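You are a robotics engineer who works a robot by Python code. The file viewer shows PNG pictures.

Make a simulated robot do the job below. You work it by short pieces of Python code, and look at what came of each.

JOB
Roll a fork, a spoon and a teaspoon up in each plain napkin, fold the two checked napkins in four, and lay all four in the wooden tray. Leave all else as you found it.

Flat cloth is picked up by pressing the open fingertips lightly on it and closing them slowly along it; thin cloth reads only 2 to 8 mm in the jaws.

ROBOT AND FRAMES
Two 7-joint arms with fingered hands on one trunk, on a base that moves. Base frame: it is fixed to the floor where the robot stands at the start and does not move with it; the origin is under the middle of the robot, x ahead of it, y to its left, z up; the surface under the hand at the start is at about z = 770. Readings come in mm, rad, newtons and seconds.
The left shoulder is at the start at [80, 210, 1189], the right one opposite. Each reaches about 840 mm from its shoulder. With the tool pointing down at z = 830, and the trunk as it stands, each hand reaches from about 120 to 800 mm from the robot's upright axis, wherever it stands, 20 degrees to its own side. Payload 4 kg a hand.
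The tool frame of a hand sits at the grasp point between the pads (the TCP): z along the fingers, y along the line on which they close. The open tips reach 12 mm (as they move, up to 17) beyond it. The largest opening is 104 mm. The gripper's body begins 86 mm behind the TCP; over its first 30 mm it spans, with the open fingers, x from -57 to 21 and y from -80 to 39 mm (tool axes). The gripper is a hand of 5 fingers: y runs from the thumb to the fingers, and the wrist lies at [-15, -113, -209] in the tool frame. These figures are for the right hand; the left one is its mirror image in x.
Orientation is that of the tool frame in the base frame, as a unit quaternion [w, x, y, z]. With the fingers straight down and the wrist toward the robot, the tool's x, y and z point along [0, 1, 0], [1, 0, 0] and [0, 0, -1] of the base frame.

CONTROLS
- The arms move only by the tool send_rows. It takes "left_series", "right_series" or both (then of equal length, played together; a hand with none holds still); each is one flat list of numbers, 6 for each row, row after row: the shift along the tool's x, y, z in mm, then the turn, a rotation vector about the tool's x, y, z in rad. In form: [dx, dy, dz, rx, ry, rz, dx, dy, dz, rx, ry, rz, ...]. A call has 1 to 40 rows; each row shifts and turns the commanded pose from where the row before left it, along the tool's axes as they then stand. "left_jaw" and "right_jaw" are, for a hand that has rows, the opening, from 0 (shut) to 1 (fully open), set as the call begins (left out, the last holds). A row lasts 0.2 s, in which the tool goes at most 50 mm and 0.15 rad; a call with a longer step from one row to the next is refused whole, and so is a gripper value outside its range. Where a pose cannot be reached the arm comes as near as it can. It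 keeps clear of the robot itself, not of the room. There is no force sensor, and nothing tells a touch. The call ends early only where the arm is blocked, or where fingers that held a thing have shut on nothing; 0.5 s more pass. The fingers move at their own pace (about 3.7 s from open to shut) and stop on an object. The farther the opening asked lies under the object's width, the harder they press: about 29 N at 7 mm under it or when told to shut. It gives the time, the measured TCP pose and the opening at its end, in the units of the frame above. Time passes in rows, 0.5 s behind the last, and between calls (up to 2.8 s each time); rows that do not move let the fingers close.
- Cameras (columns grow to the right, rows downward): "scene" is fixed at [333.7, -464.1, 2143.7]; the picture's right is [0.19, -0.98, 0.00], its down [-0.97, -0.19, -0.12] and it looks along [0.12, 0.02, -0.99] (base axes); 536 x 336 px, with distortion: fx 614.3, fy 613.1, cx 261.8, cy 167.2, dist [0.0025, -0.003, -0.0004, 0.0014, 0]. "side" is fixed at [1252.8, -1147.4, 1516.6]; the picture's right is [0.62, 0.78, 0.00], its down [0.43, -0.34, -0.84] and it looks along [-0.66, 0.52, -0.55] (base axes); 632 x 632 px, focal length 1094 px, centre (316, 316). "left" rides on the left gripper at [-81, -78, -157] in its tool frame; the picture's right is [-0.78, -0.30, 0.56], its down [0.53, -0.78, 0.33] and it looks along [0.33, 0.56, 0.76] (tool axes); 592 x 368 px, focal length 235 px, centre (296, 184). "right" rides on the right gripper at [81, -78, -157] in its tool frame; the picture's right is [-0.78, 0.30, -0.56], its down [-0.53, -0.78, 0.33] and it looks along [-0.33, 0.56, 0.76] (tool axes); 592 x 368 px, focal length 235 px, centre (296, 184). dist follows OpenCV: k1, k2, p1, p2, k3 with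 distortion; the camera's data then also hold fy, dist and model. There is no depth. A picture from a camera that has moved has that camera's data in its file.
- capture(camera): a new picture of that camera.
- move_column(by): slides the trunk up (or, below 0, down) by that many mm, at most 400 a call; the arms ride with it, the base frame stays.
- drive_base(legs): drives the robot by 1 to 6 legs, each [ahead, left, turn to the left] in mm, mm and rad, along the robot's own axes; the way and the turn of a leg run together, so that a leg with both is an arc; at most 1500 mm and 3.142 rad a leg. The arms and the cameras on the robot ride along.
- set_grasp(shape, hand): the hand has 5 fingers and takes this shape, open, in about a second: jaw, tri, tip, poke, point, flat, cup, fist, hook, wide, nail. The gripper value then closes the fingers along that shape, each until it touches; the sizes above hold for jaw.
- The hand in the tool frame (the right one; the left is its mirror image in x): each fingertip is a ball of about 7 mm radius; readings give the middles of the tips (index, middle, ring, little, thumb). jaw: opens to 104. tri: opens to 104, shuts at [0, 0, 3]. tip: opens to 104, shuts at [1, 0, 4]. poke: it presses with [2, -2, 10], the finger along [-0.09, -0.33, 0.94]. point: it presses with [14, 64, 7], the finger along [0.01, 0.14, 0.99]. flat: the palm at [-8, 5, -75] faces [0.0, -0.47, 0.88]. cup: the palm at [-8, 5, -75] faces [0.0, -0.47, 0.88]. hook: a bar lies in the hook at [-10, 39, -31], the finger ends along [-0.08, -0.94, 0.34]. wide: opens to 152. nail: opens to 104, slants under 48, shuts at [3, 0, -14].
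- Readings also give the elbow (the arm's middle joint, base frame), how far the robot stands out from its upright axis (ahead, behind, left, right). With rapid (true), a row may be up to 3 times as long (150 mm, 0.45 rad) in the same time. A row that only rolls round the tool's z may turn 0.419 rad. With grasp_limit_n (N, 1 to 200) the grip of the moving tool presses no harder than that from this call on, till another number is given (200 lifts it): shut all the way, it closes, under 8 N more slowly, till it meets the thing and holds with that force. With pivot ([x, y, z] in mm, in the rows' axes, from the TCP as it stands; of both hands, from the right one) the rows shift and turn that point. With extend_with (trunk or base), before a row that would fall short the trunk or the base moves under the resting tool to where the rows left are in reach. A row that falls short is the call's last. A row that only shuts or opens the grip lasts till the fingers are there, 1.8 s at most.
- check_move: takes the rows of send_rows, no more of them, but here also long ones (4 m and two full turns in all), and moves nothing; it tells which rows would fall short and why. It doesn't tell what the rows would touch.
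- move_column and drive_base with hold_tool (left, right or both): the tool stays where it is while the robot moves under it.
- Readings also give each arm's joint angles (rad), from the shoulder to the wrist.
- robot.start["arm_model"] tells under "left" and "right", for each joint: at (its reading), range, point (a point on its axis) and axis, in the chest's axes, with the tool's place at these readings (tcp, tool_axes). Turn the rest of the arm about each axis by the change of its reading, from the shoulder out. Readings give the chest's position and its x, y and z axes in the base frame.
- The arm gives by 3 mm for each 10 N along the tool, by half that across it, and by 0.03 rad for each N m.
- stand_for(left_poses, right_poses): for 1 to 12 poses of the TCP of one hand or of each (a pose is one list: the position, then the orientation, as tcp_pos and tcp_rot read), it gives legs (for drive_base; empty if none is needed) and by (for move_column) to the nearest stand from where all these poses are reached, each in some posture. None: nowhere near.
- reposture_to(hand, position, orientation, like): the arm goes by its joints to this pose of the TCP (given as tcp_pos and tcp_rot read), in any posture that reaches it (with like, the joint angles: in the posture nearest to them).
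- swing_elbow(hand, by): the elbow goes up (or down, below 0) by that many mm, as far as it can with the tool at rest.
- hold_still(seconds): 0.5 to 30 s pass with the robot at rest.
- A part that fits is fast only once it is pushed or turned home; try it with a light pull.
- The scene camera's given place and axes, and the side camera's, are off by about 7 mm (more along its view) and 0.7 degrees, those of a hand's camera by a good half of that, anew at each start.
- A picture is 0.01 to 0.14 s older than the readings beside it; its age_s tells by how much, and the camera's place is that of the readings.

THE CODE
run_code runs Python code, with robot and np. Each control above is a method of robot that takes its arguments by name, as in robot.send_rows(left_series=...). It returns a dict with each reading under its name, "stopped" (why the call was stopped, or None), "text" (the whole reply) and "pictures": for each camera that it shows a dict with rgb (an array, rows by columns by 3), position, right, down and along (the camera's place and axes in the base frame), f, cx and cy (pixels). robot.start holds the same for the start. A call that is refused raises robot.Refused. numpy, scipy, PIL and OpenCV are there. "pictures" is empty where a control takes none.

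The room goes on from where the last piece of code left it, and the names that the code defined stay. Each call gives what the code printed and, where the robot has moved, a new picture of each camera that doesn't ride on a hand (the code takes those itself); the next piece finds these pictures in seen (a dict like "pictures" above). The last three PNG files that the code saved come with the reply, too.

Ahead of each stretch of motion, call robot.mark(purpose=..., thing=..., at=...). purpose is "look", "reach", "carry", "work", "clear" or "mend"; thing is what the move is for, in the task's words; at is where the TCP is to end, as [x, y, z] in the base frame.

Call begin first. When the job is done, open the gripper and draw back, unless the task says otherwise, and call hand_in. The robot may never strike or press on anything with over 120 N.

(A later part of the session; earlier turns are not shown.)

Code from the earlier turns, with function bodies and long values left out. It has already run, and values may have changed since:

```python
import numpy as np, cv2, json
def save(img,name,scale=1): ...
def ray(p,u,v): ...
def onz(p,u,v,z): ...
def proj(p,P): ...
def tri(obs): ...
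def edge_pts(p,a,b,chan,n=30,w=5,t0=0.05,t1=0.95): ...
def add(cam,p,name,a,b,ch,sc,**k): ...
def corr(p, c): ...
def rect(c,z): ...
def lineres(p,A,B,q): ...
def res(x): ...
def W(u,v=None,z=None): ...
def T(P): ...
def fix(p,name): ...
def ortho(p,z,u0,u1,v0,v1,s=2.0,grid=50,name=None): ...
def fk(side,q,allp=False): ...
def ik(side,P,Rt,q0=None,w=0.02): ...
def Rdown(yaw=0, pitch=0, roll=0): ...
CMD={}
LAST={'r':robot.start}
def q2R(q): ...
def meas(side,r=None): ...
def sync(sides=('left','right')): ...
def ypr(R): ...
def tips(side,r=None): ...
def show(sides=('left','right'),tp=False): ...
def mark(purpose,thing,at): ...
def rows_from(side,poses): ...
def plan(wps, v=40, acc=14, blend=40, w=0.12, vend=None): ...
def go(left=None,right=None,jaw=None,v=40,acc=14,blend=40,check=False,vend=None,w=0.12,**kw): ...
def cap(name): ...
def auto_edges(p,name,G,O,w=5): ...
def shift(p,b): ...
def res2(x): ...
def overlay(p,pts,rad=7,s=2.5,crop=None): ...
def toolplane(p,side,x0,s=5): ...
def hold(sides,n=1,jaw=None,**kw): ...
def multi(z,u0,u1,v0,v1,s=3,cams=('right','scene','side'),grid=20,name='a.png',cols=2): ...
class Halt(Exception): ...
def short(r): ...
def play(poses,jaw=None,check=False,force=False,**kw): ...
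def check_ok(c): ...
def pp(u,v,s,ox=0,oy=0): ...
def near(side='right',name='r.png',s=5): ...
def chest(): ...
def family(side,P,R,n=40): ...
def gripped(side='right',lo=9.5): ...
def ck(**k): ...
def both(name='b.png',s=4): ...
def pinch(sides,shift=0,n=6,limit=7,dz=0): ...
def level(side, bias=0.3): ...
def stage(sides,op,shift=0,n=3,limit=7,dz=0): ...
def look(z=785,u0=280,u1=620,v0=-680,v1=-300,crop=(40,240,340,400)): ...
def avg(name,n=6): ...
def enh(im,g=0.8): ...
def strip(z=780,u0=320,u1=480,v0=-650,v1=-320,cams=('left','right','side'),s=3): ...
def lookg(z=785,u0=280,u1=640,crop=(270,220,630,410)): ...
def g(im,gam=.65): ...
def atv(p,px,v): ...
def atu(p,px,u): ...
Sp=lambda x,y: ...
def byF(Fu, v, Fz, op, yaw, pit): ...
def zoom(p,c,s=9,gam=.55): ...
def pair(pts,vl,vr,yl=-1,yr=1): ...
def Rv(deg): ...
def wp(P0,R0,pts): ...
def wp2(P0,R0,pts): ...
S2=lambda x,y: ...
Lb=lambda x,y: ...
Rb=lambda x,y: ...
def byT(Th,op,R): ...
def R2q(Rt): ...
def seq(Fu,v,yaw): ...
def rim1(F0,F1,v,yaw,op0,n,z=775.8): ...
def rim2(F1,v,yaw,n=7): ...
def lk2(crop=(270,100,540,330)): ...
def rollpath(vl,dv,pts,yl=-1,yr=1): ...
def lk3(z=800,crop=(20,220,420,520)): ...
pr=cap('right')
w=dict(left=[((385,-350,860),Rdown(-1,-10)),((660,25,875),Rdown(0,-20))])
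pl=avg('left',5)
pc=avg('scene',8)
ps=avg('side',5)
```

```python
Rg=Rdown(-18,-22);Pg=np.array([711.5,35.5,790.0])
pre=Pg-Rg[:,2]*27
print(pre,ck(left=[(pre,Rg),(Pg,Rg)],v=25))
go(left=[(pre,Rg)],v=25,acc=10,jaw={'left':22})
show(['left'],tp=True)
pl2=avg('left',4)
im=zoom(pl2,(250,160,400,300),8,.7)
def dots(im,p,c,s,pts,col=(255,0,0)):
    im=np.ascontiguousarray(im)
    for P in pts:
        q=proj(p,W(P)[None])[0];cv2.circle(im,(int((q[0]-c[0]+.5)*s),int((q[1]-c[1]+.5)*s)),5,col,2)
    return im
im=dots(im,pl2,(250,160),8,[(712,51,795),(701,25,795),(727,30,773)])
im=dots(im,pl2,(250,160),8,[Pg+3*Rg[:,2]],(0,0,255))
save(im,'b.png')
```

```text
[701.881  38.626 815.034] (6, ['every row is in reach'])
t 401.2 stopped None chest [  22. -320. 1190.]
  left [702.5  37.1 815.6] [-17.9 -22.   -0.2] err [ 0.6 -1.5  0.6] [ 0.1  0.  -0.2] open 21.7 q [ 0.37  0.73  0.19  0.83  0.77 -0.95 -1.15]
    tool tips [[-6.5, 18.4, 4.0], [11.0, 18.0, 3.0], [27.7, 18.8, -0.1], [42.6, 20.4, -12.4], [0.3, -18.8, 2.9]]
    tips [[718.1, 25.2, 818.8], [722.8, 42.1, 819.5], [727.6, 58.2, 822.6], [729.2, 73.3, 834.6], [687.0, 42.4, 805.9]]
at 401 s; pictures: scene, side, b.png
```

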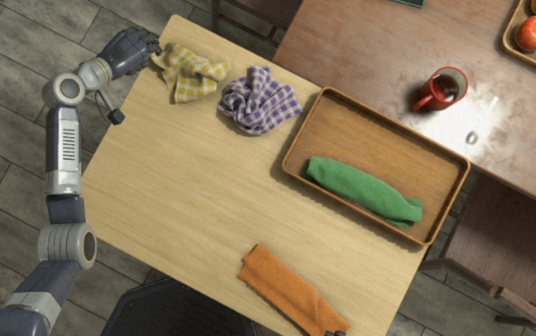

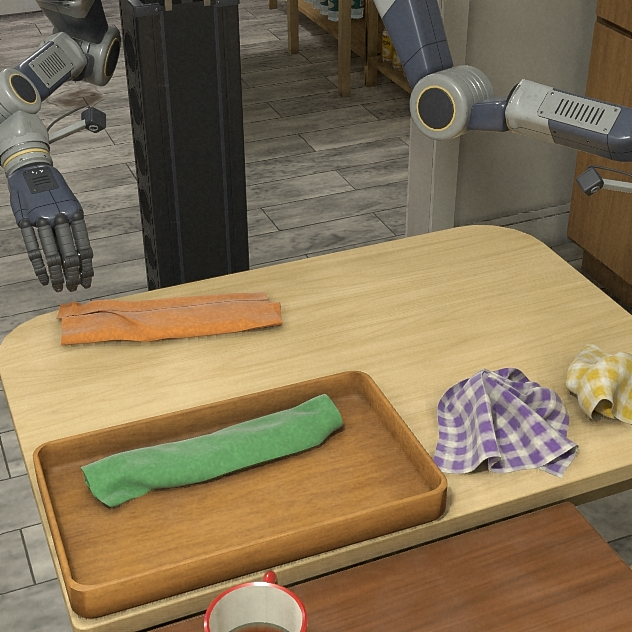

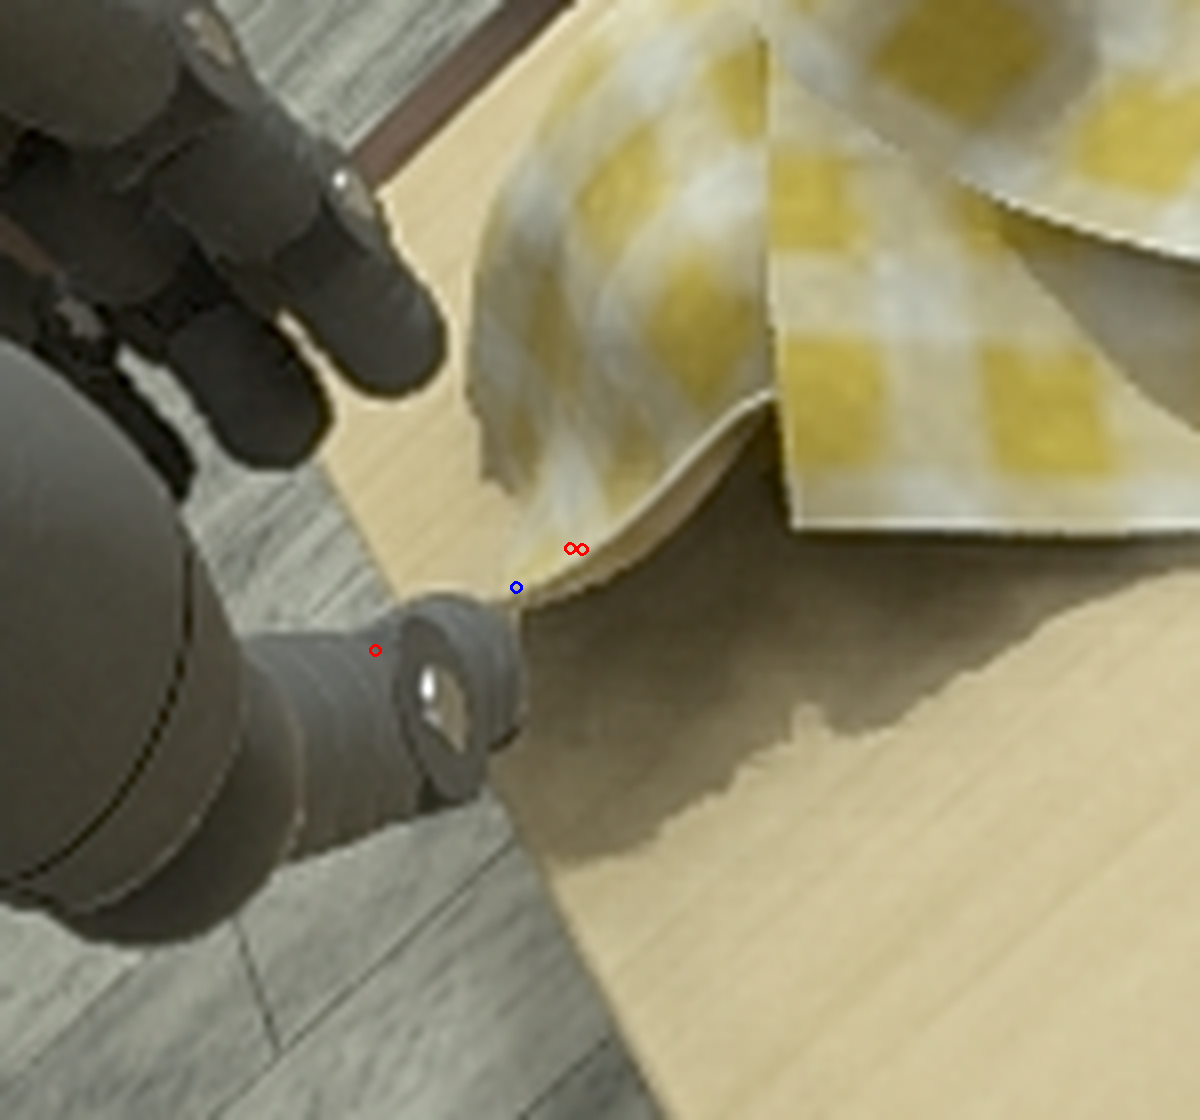

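```python
go(left=[(Pg+[-0.5,1,-0.5],Rg)],v=12,acc=6)
mark('work','yellow checked napkin: pinch a corner and lift it',(600,-20,1130))
hold(['left'],4,jaw={'left':0},grasp_limit_n=8)
show(['left'],tp=True)
pl2=cap('left')
save(zoom(pl2,(230,150,380,280),8,.7),'b.png')
```

```text
t 404.1 stopped None chest [  22. -320. 1190.]
  left [712.   34.8 789.6] [-17.7 -22.   -0.2] err [ 1.  -1.7  0.1] [ 0.3  0.  -0.2] open 0.0 q [ 0.37  0.76  0.2   0.69  0.82 -0.87 -1.24]
    tool tips [[-6.1, 5.2, 5.0], [11.1, 3.2, 4.0], [28.5, 0.4, -1.1], [43.4, 1.5, -11.7], [0.2, -4.4, 4.7]]
    tips [[716.5, 26.9, 786.9], [719.6, 44.0, 787.1], [720.7, 62.0, 790.7], [722.5, 77.1, 800.9], [709.8, 35.7, 783.6]]
at 404 s; pictures: scene, side, b.png
```

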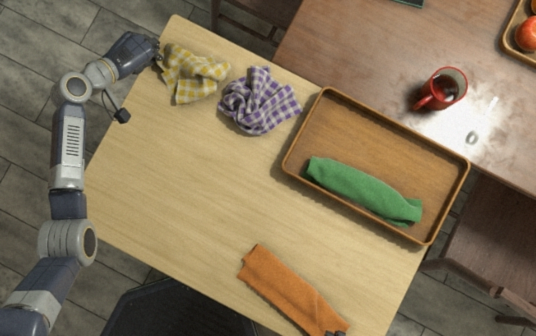

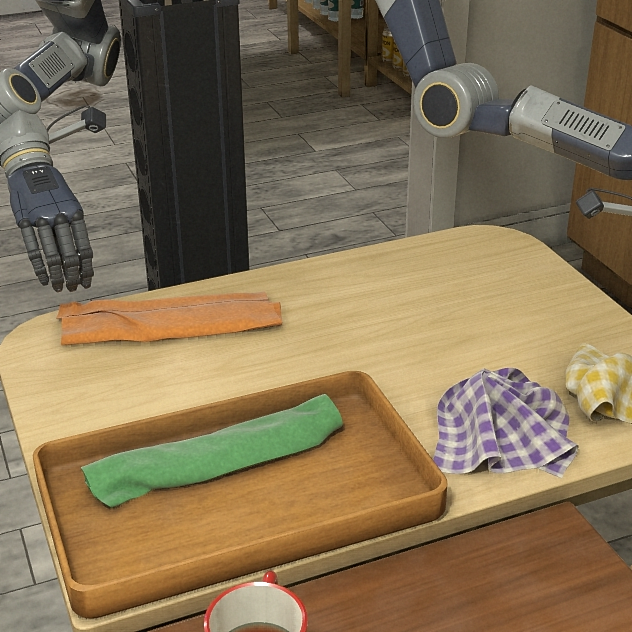

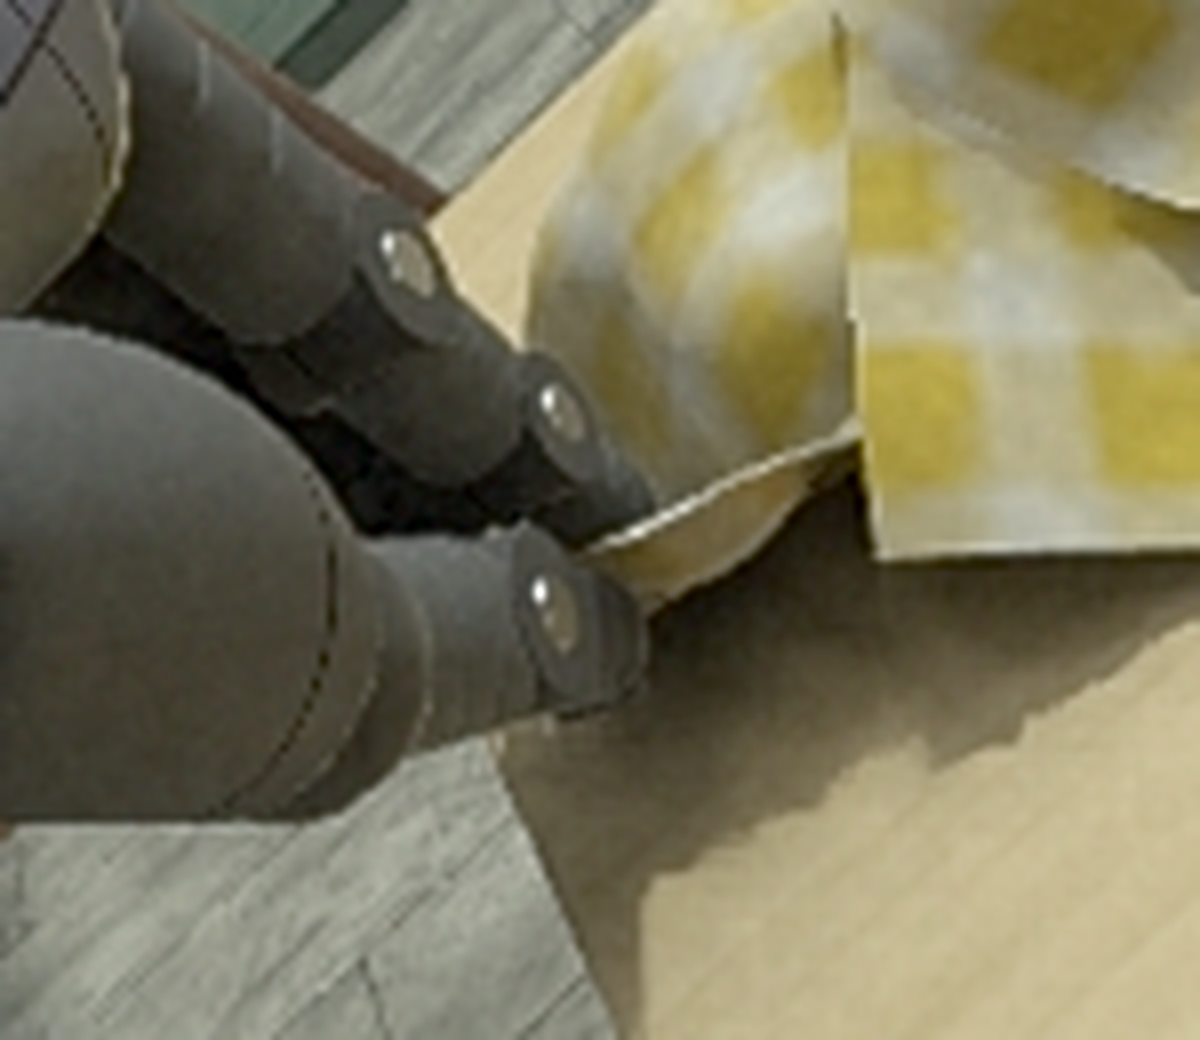

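```python
go(left=[((700,30,835),Rdown(-16,-22))],v=14,acc=6,vend=10)
pl2=cap('left');save(pl2['rgb'],'a.png',1.6)
show(['left'])
w=dict(left=[((620,-10,990),Rdown(-14,-30)),((510,-90,1150),Rdown(-12,-42))],right=[((360,-540,900),Rdown(15,-15)),((430,-340,930),Rdown(35,-15))])
print(ck(**w,v=32,acc=7))
```

```text
t 405.8 stopped None chest [  22. -320. 1190.]
  left [700.7  28.4 835.4] [-16.1 -22.    0.1] err [ 0.7 -1.6  0.4] [-0.1  0.   0.1] open 0.0 q [ 0.35  0.7   0.18  0.95  0.71 -0.96 -1.03]
(16, ['every row is in reach'])
at 406 s; pictures: scene, side, a.png
```

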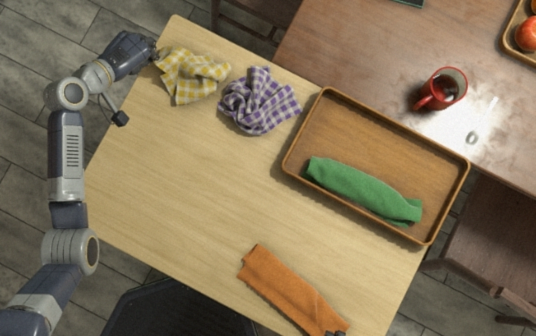

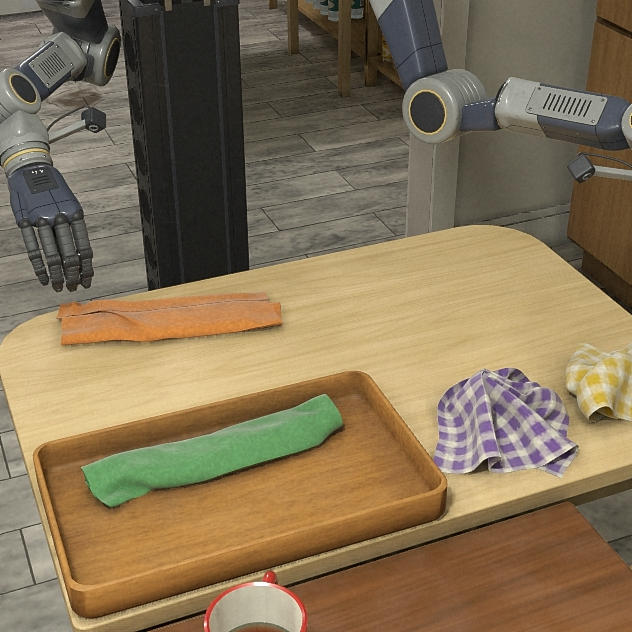

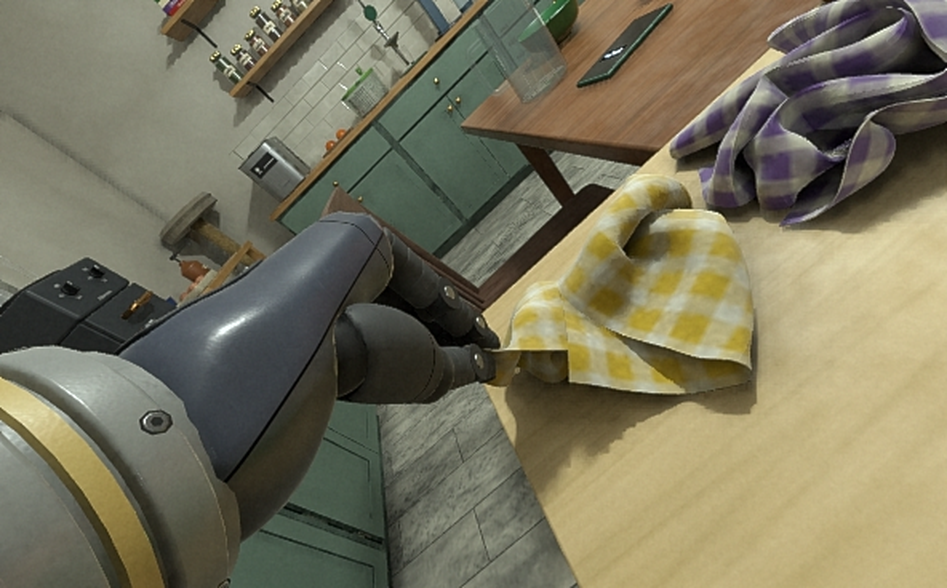

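```python
w=dict(left=[((625,5,975),Rdown(-14,-30)),((510,-90,1150),Rdown(-12,-42))],right=[((360,-540,900),Rdown(15,-15)),((430,-340,930),Rdown(35,-15))])
go(**w,v=30,acc=6,grasp_limit_n=12)
show()
def lk4(crop=(380,0,632,340),s=3):
    global pl,pr,ps,pc
    pl=cap('left');pr=cap('right');ps=cap('side');pc=cap('scene')
    save(np.hstack([g(pl['rgb'],.85),g(pr['rgb'],.85)]),'b.png',1.35)
    save(zoom(ps,crop,s,.9),'d.png')
lk4()
```

```text
t 410.6 stopped None chest [  22. -320. 1190.]
  left [ 509.8  -90.4 1150. ] [-11.9 -41.8  -0.2] err [-0.2 -0.4  0. ] [ 0.1  0.2 -0.2] open 0.0 q [ 0.24  0.63  0.16  2.28  0.55 -1.62 -0.2 ]
  right [ 430.4 -341.7  929.7] [ 34.8 -15.    0.3] err [ 0.4 -1.7 -0.3] [-0.2  0.   0.3] open 30.6 q [-0.22  0.09 -0.17  2.21  0.18 -1.4  -0.15]
at 412 s; pictures: scene, side, b.png, d.png
```

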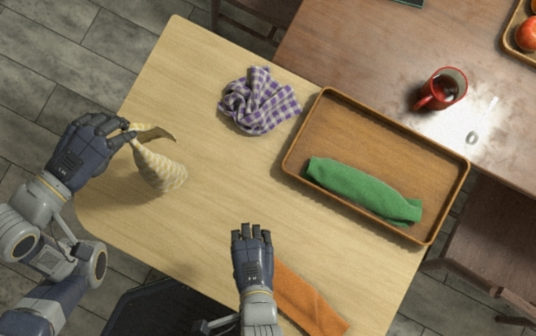

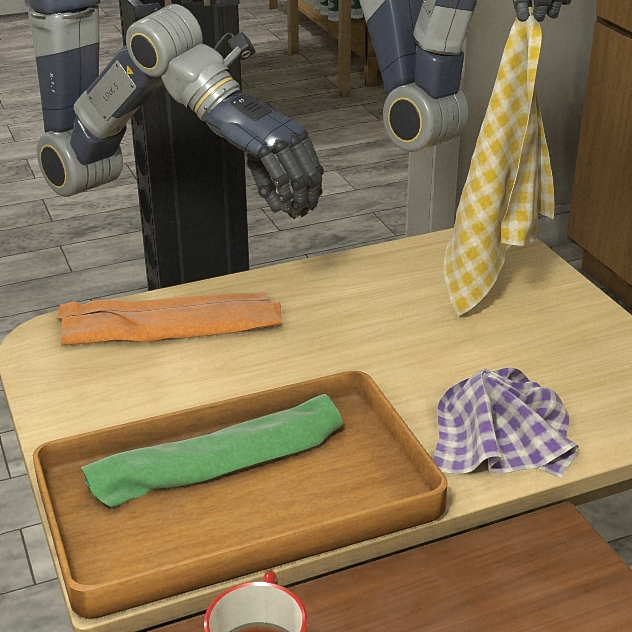

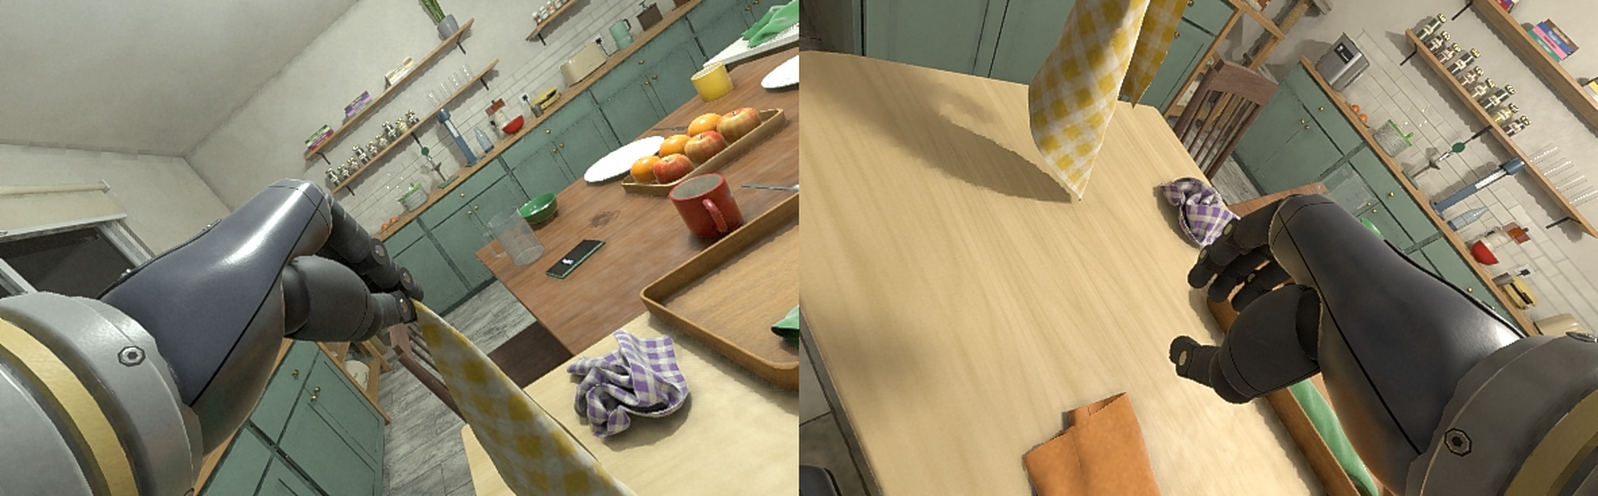

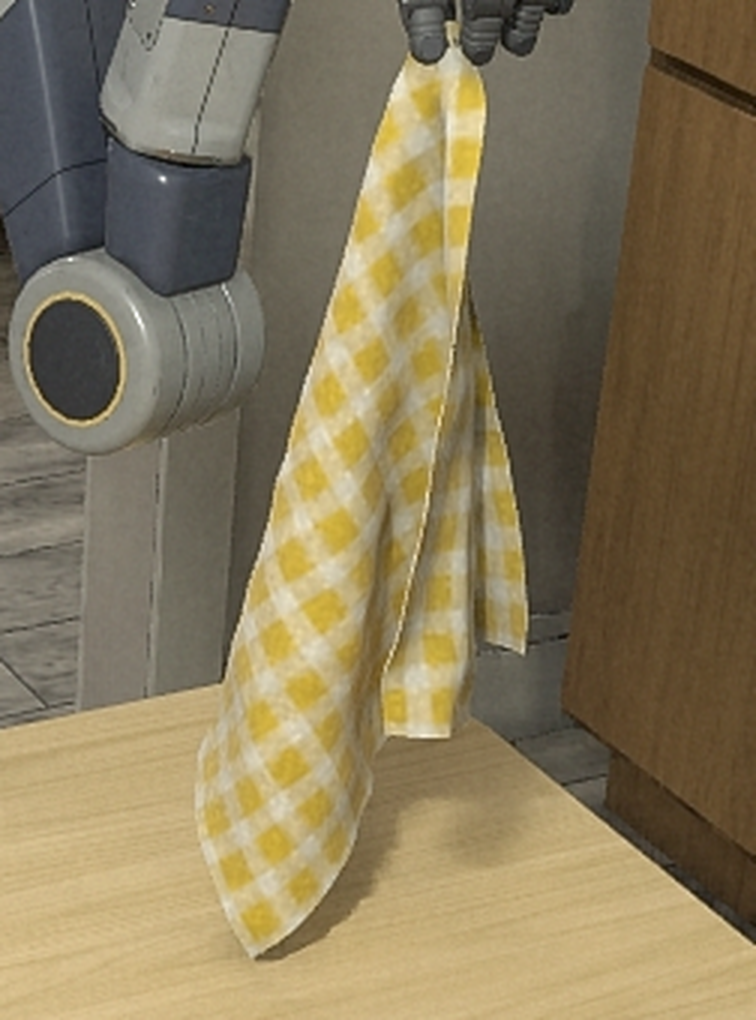

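```python
ps=avg('side',3);pc=avg('scene',6);pr=avg('right',3)
save(zoom(ps,(470,130,570,270),8,.9),'d.png')
save(zoom(pc,(110,105,200,200),11,.8),'a.png')
save(zoom(pr,(160,0,310,160),7,.8),'b.png')
print(T(ps['position']),T(pc['position']),T(pr['position']))
```

```text
[1522.877 -753.016 1517.772] [ 451.358 -357.061 2143.982] [ 290.137 -338.951 1062.265]
at 412 s; pictures: d.png, a.png, b.png
```

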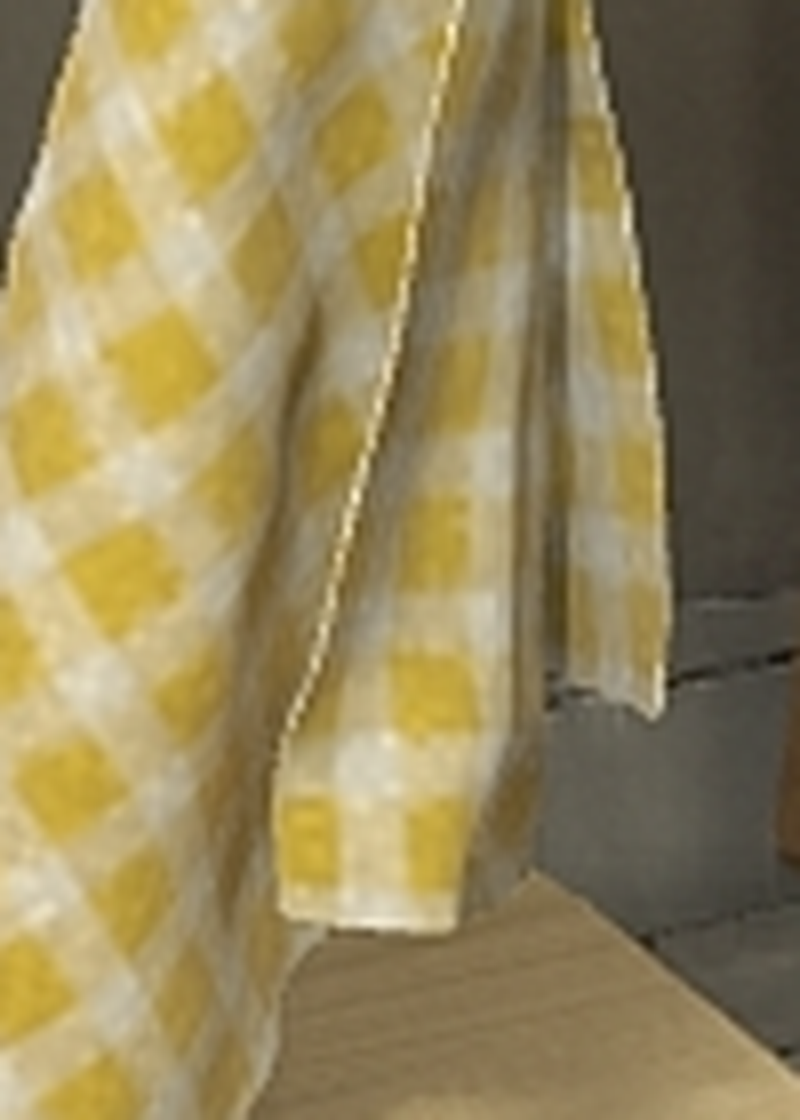

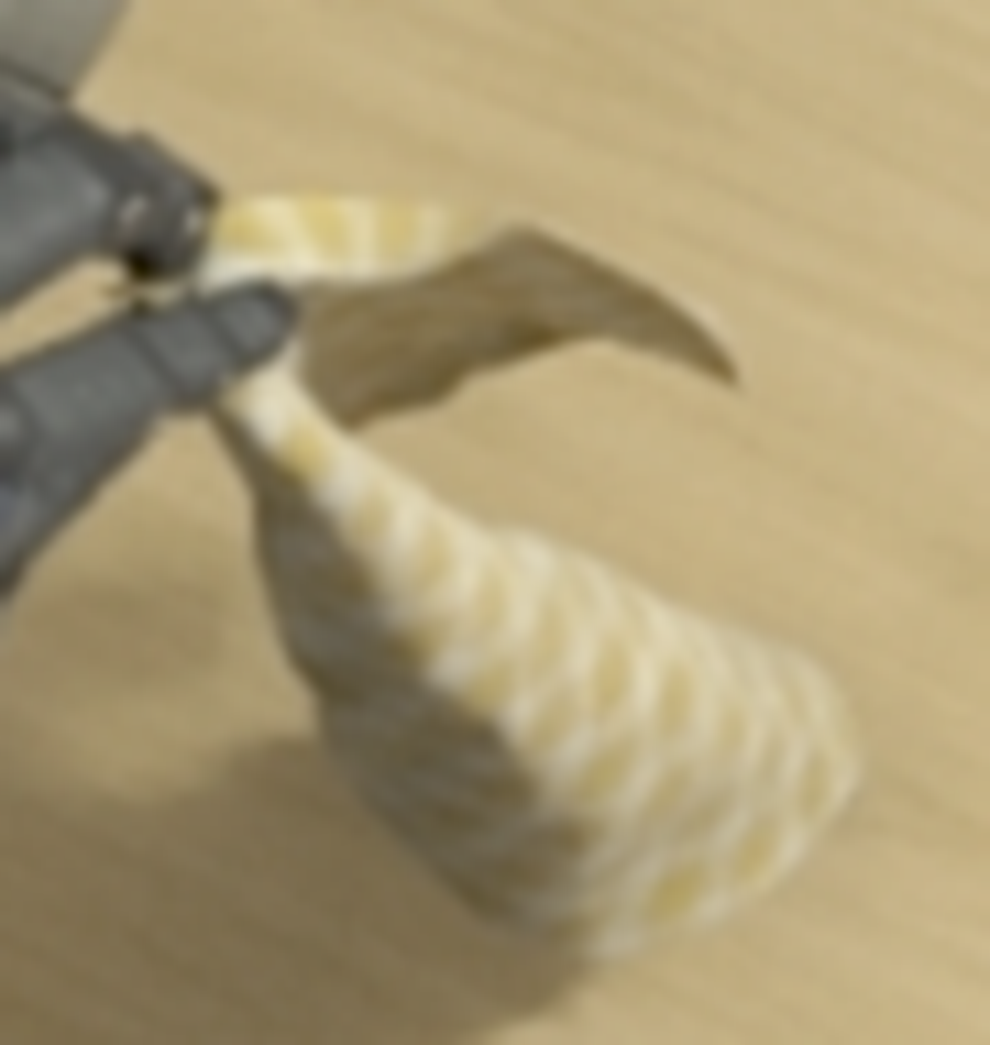

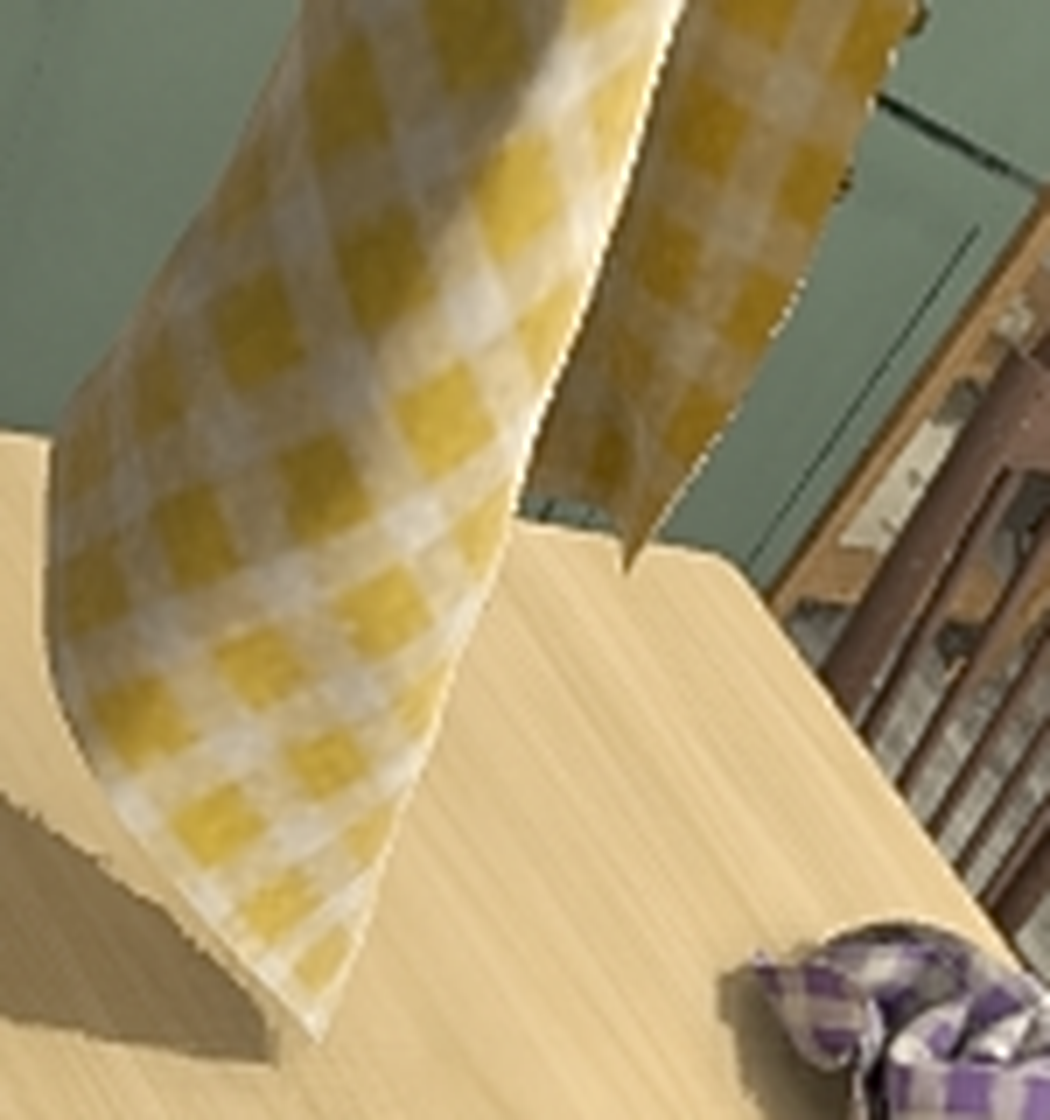

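```python
def TR(*obs):
    X,e=tri([(p,*px) for p,px in obs]);return T(X).round(1),e
S=lambda x,y:pp(x,y,8,470,130);C=lambda x,y:pp(x,y,11,110,105);Rr=lambda x,y:pp(x,y,7,160,0)
print('C1',TR((ps,S(278,918)),(pc,C(740,385)),(pr,Rr(626,575))),TR((ps,S(278,918)),(pc,C(740,385))),TR((pr,Rr(626,575)),(pc,C(740,385))))
print('bend',TR((ps,S(455,932)),(pc,C(610,335))),TR((ps,S(455,932)),(pr,Rr(618,515))))
print('tip',TR((pc,C(620,955)),(pr,Rr(320,1042))))
def curve(p1,pts1,p2,pts2):
    # for each point of curve 1 the best match on polyline 2
    pts2=np.array(pts2,float);d=np.concatenate([np.linspace(pts2[i],pts2[i+1],25) for i in range(len(pts2)-1)])
    for a in pts1:
        best=min((tri([(p1,*a),(p2,*b)]) for b in d),key=lambda r:r[1][0]);print('  ',T(best[0]).round(1),best[1])
curve(ps,[S(275,830),S(282,750),S(330,620),S(372,450),S(410,290),S(440,120)],pr,[Rr(626,575),Rr(680,490),Rr(735,410),Rr(800,290),Rr(845,180),Rr(890,70),Rr(915,0)])
```

```text
C1 (array([ 561.3, -121.6,  892.9]), [1.9, 2.7, 1.3]) (array([ 560.5, -120.7,  892.3]), [2.2, 2.2]) (array([ 562.5, -120.2,  892.2]), [1.7, 1.7])
bend (array([559.2, -90.9, 882.6]), [0.3, 0.3]) (array([ 574.7, -102.2,  892.5]), [0.5, 0.5])
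tip (array([ 470.2, -161.7,  828.1]), [25.2, 25.2])
   [ 559.5 -124.7  906.8] [0.2, 0.2]
   [ 559.5 -124.9  920. ] [0.2, 0.2]
   [ 563.9 -121.7  942.9] [0.2, 0.2]
   [ 564.2 -117.8  969.2] [0.1, 0.1]
   [ 563.  -113.5  992.5] [0.1, 0.1]
   [ 559.  -110.2 1011.6] [4.5, 4.5]
at 412 s; pictures: none, as the robot has not moved
```

```python
Rg=Rdown(0,0,70);Pc=np.array([561,-107.5,906.]);Pg=Pc-3*Rg[:,2];pre=Pg-55*Rg[:,2]
print(Rg.round(2),Pg,pre)
print(ck(right=[(pre,Rg),(Pg,Rg)],v=30,w=0.13))
```

```text
[[ 0.    1.    0.  ]
 [ 0.34  0.    0.94]
 [ 0.94  0.   -0.34]] [ 561.    -110.319  907.026] [ 561.    -162.002  925.837]
(14, ['every row is in reach'])
at 412 s; pictures: scene, side
```

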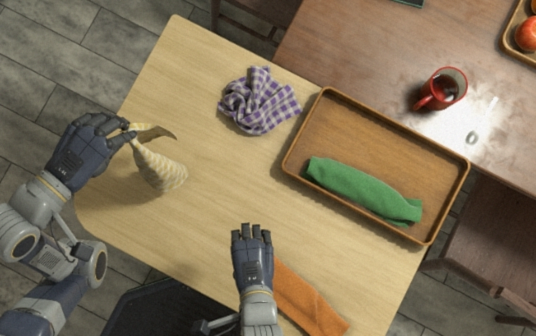

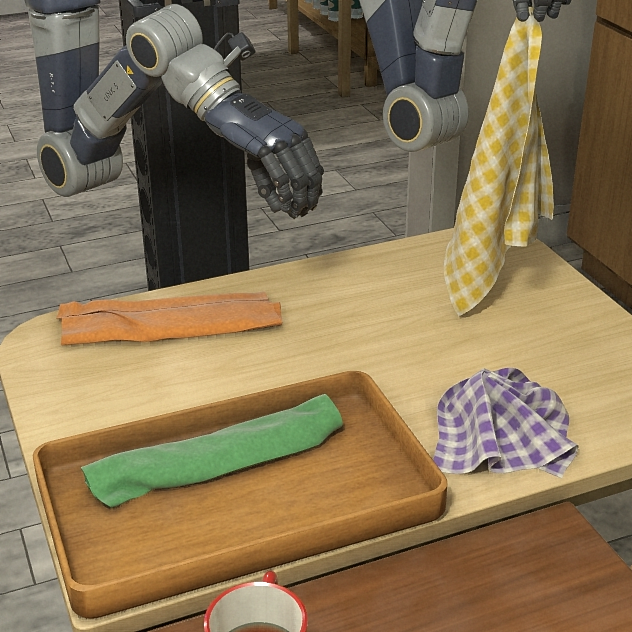

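```python
mark('reach','yellow checked napkin, second corner',Pg)
go(right=[(pre,Rg)],v=30,w=0.13,jaw={'right':32})
show(['right'],tp=True);print(T(LAST['r']['right_elbow']))
ps=avg('side',2);pc=avg('scene',3);pr=avg('right',2)
C1=(561.5,-121,892.5)
save(dots(zoom(pr,(150,100,350,300),5,.8),pr,(150,100),5,[C1,(560,-124,920),(560,-91,885),Pc]),'b.png')
save(dots(zoom(ps,(420,130,570,290),6,.9),ps,(420,130),6,[C1,Pc]),'d.png')
save(dots(zoom(pc,(110,105,230,200),9,.8),pc,(110,105),9,[C1,Pc]),'a.png')
```

```text
t 415.0 stopped None chest [  23. -320. 1190.]
  right [ 562.1 -163.2  925.9] [ 0.2 -0.  70.3] err [ 1.1 -1.2  0.1] [ 0.2 -0.   0.3] open 32.3 q [-0.39  0.38 -0.06  1.4   0.77 -0.64  0.59]
    tool tips [[5.9, 21.4, 4.1], [-11.3, 22.5, 3.5], [-27.8, 23.1, -0.2], [-43.6, 25.0, -12.7], [-0.1, -24.0, 3.3]]
    tips [[583.5, -157.3, 930.1], [584.6, -163.7, 914.1], [585.3, -172.7, 899.8], [587.2, -189.8, 889.2], [538.1, -160.2, 924.7]]
[ 186.807 -495.549  903.   ]
at 415 s; pictures: scene, side, b.png, d.png, a.png
```

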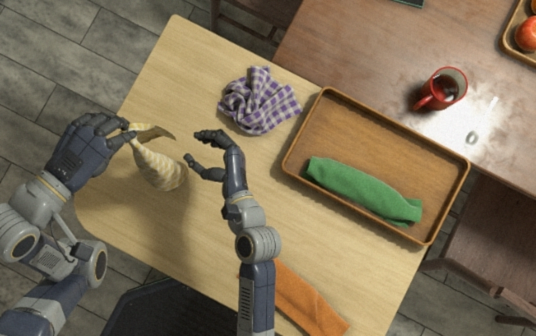

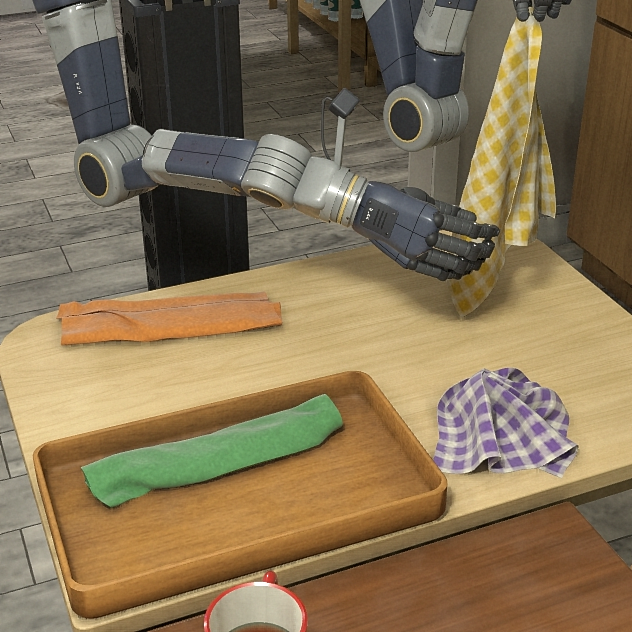

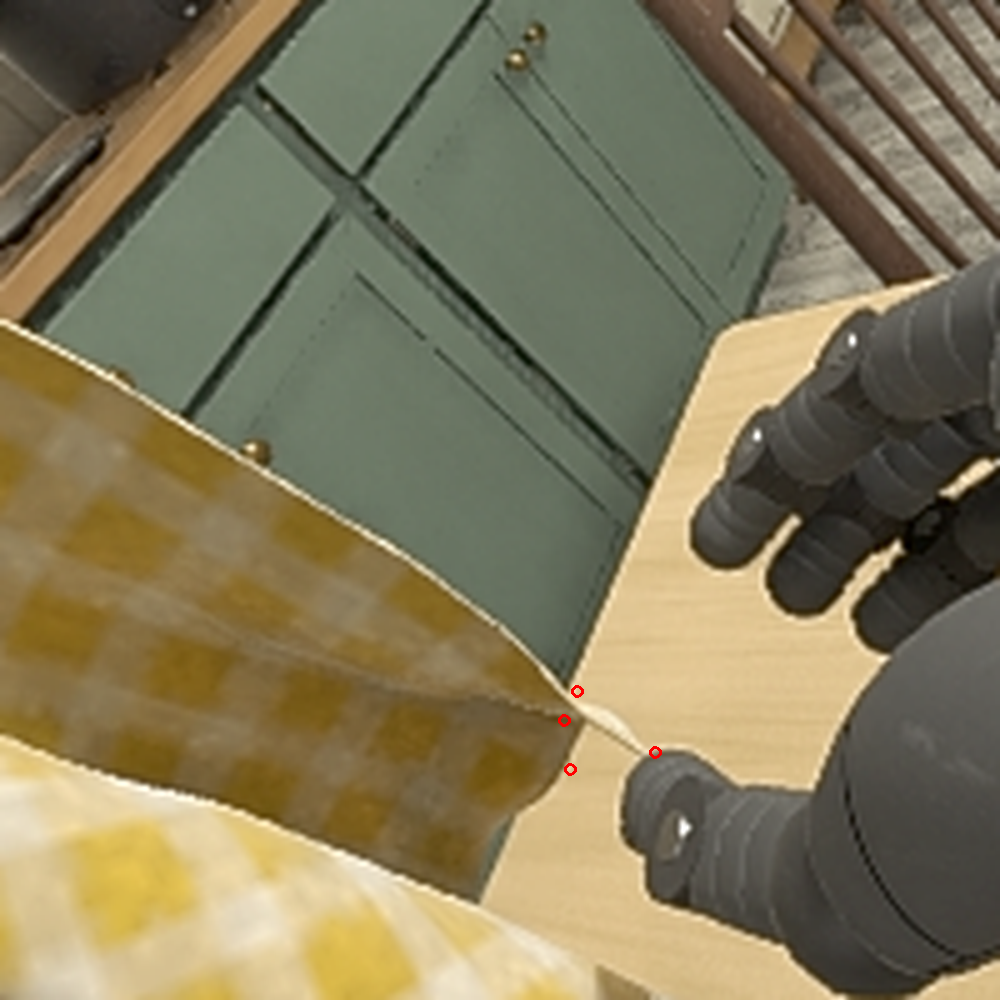

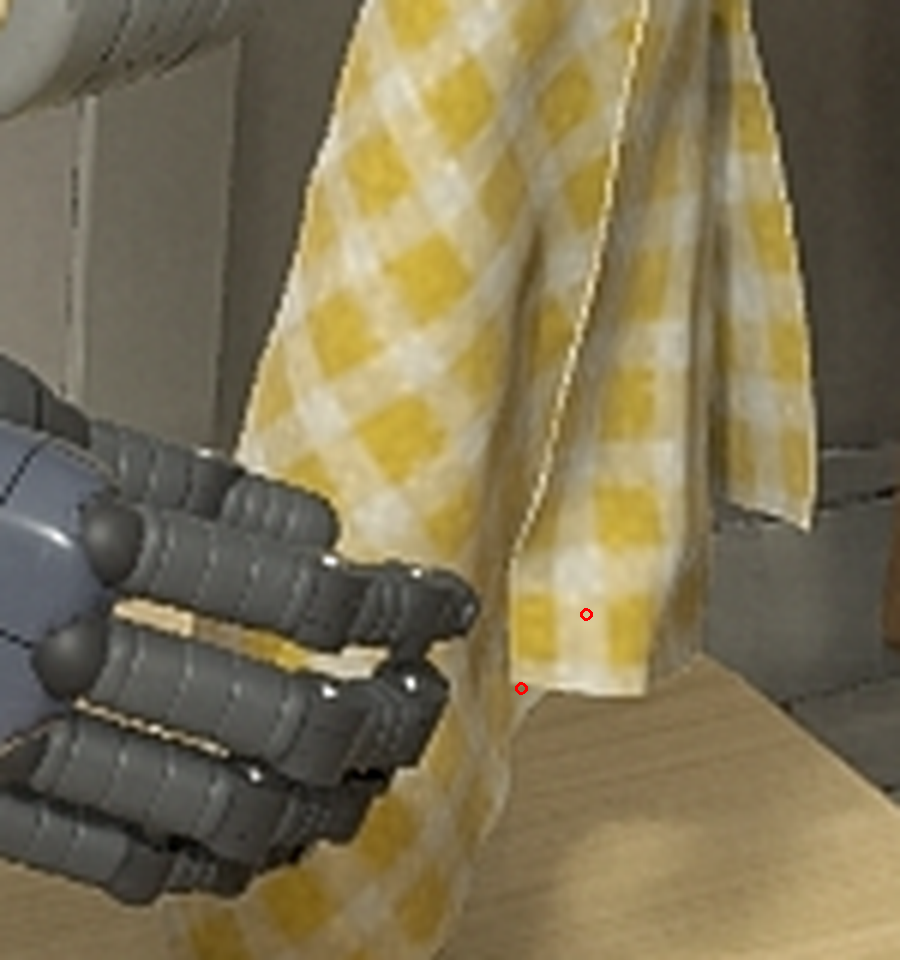

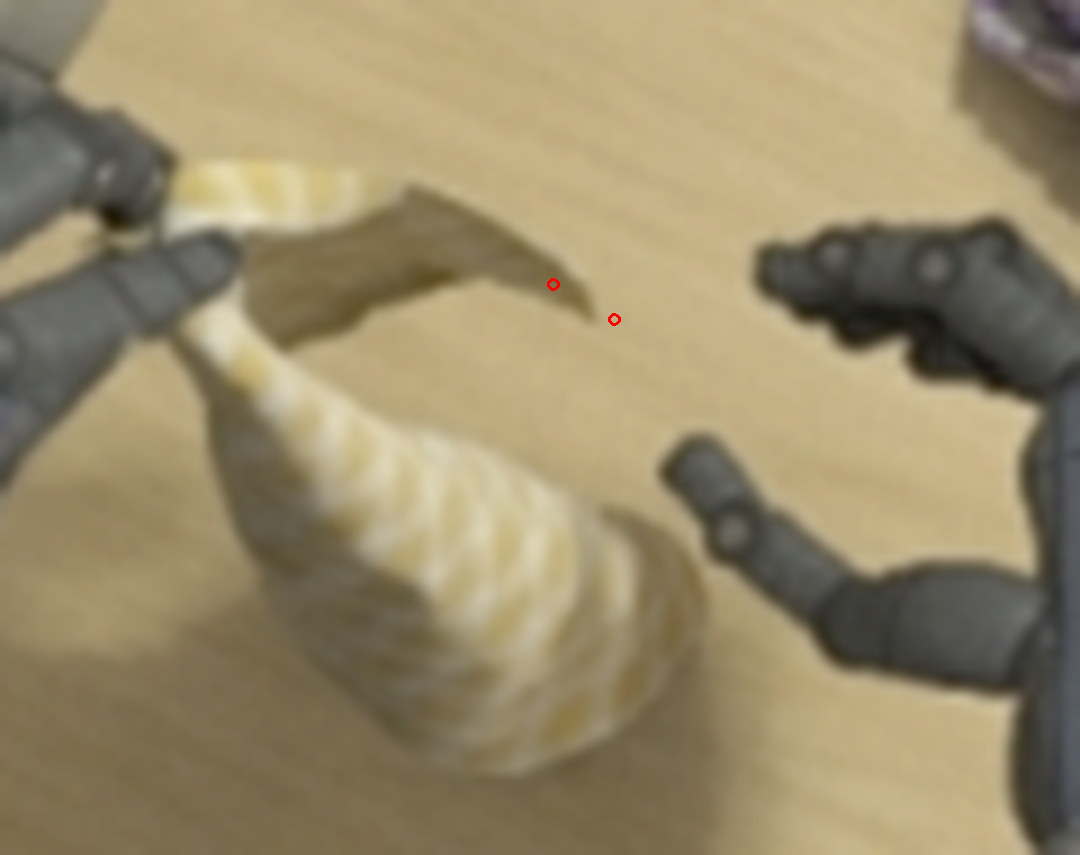

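```python
go(right=[(Pg+[-1,3,-0.5],Rg)],v=16,acc=8,jaw={'right':26})
mark('work','yellow checked napkin: pinch the second corner',Pg)
hold(['right'],4,jaw={'right':0},grasp_limit_n=8)
show(['right'],tp=True)
ps=cap('side');pc=cap('scene');pr=cap('right')
save(zoom(pr,(200,130,360,290),6,.8),'b.png')
save(zoom(ps,(450,150,570,290),6,.9),'d.png')
```

```text
t 419.0 stopped None chest [  23. -320. 1190.]
  right [ 560.2 -108.2  906.6] [ 0.1 -0.  70.2] err [ 0.2 -0.9  0.1] [ 0.1 -0.   0.2] open 0.0 q [-0.51  0.45 -0.08  1.24  0.7  -0.49  0.67]
    tool tips [[6.9, 5.5, 4.7], [-10.9, 2.2, 5.0], [-26.2, -1.0, -0.2], [-42.6, 0.9, -12.2], [0.6, -5.0, 4.2]]
    tips [[565.7, -101.4, 911.5], [562.4, -107.2, 894.7], [559.2, -117.2, 882.0], [561.1, -134.1, 870.6], [555.2, -104.0, 905.7]]
at 419 s; pictures: scene, side, b.png, d.png
```

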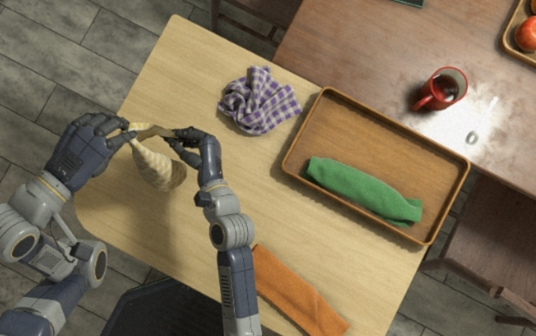

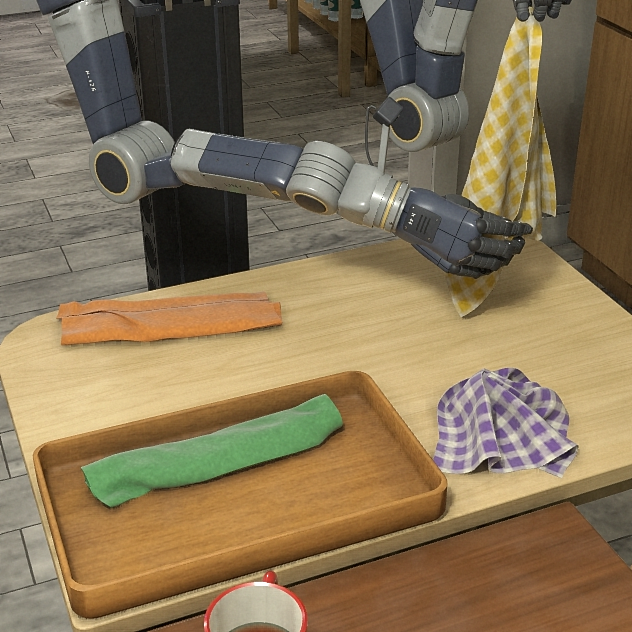

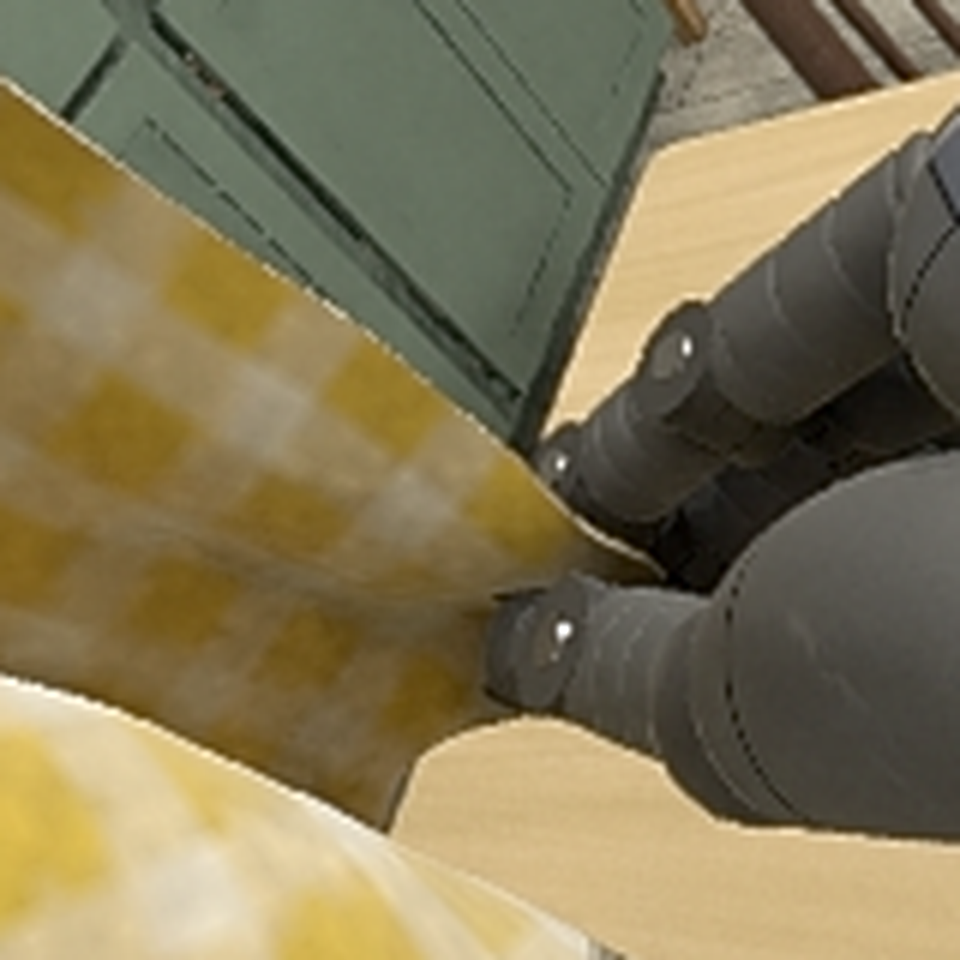

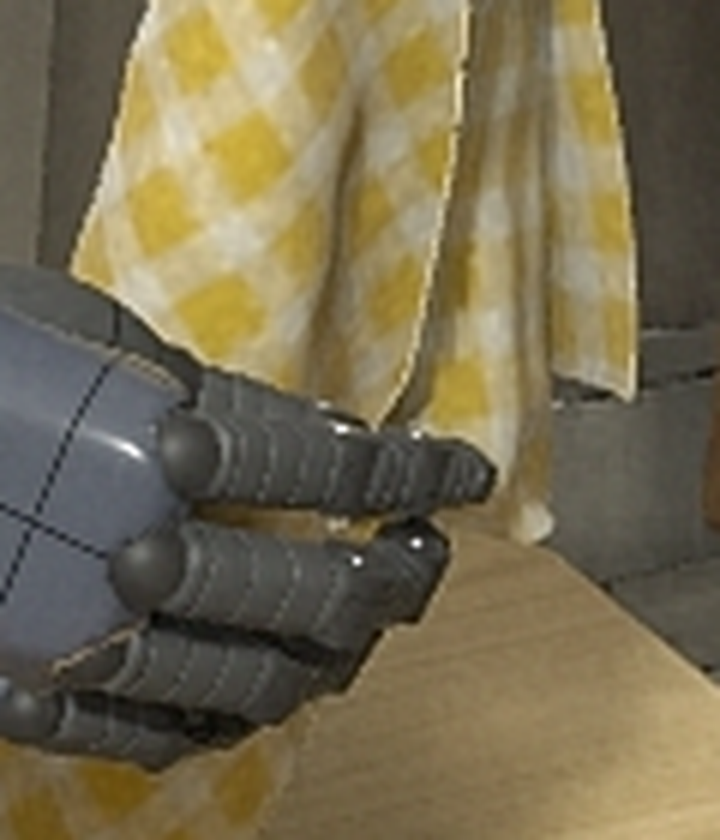

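```python
def clear(ps):
    # rough least distance between the two hands (camera, knuckles, wrist)
    def pts(s,P,R):
        m=1 if s=='right' else -1
        L=[((81*m,-78,-157),24),((45*m,-85,-175),12),((0,0,-20),22),((-15*m,0,-75),45),((-15*m,-50,-130),45),((-15*m,-113,-209),50)]
        return [(np.array(P)+R@np.array(a,float),r) for a,r in L]
    out=[]
    for a,b in zip(ps['left'],ps['right']):
        out.append(min(np.linalg.norm(p-q)-r-t for p,r in pts('left',*a) for q,t in pts('right',*b)))
    return np.round(out)
def dist(ps): return np.round([np.linalg.norm(np.array(a[0])-np.array(b[0])) for a,b in zip(ps['left'],ps['right'])])
w=dict(left=[((505,-75,1135),Rdown(-9,-38)),((495,-58,1108),Rdown(-5,-32)),((480,-48,1080),Rdown(-1,-27))],
       right=[((540,-190,930),Rdown(0,-8,48)),((510,-265,995),Rdown(0,-18,24)),((480,-290,1080),Rdown(1,-27,0))])
P_=plan(w,25,7,40,0.12,None);print(dist(P_),clear(P_));print(ck(**w,v=25,acc=7))
```

```text
[247. 242. 238. 235. 232. 229. 228. 229. 230. 231. 232. 236. 240. 242.] [144. 143. 144. 147. 150. 136. 121. 108.  94.  77.  59.  47.  40.  37.]
(14, ['every row is in reach'])
at 419 s; pictures: scene, side
```

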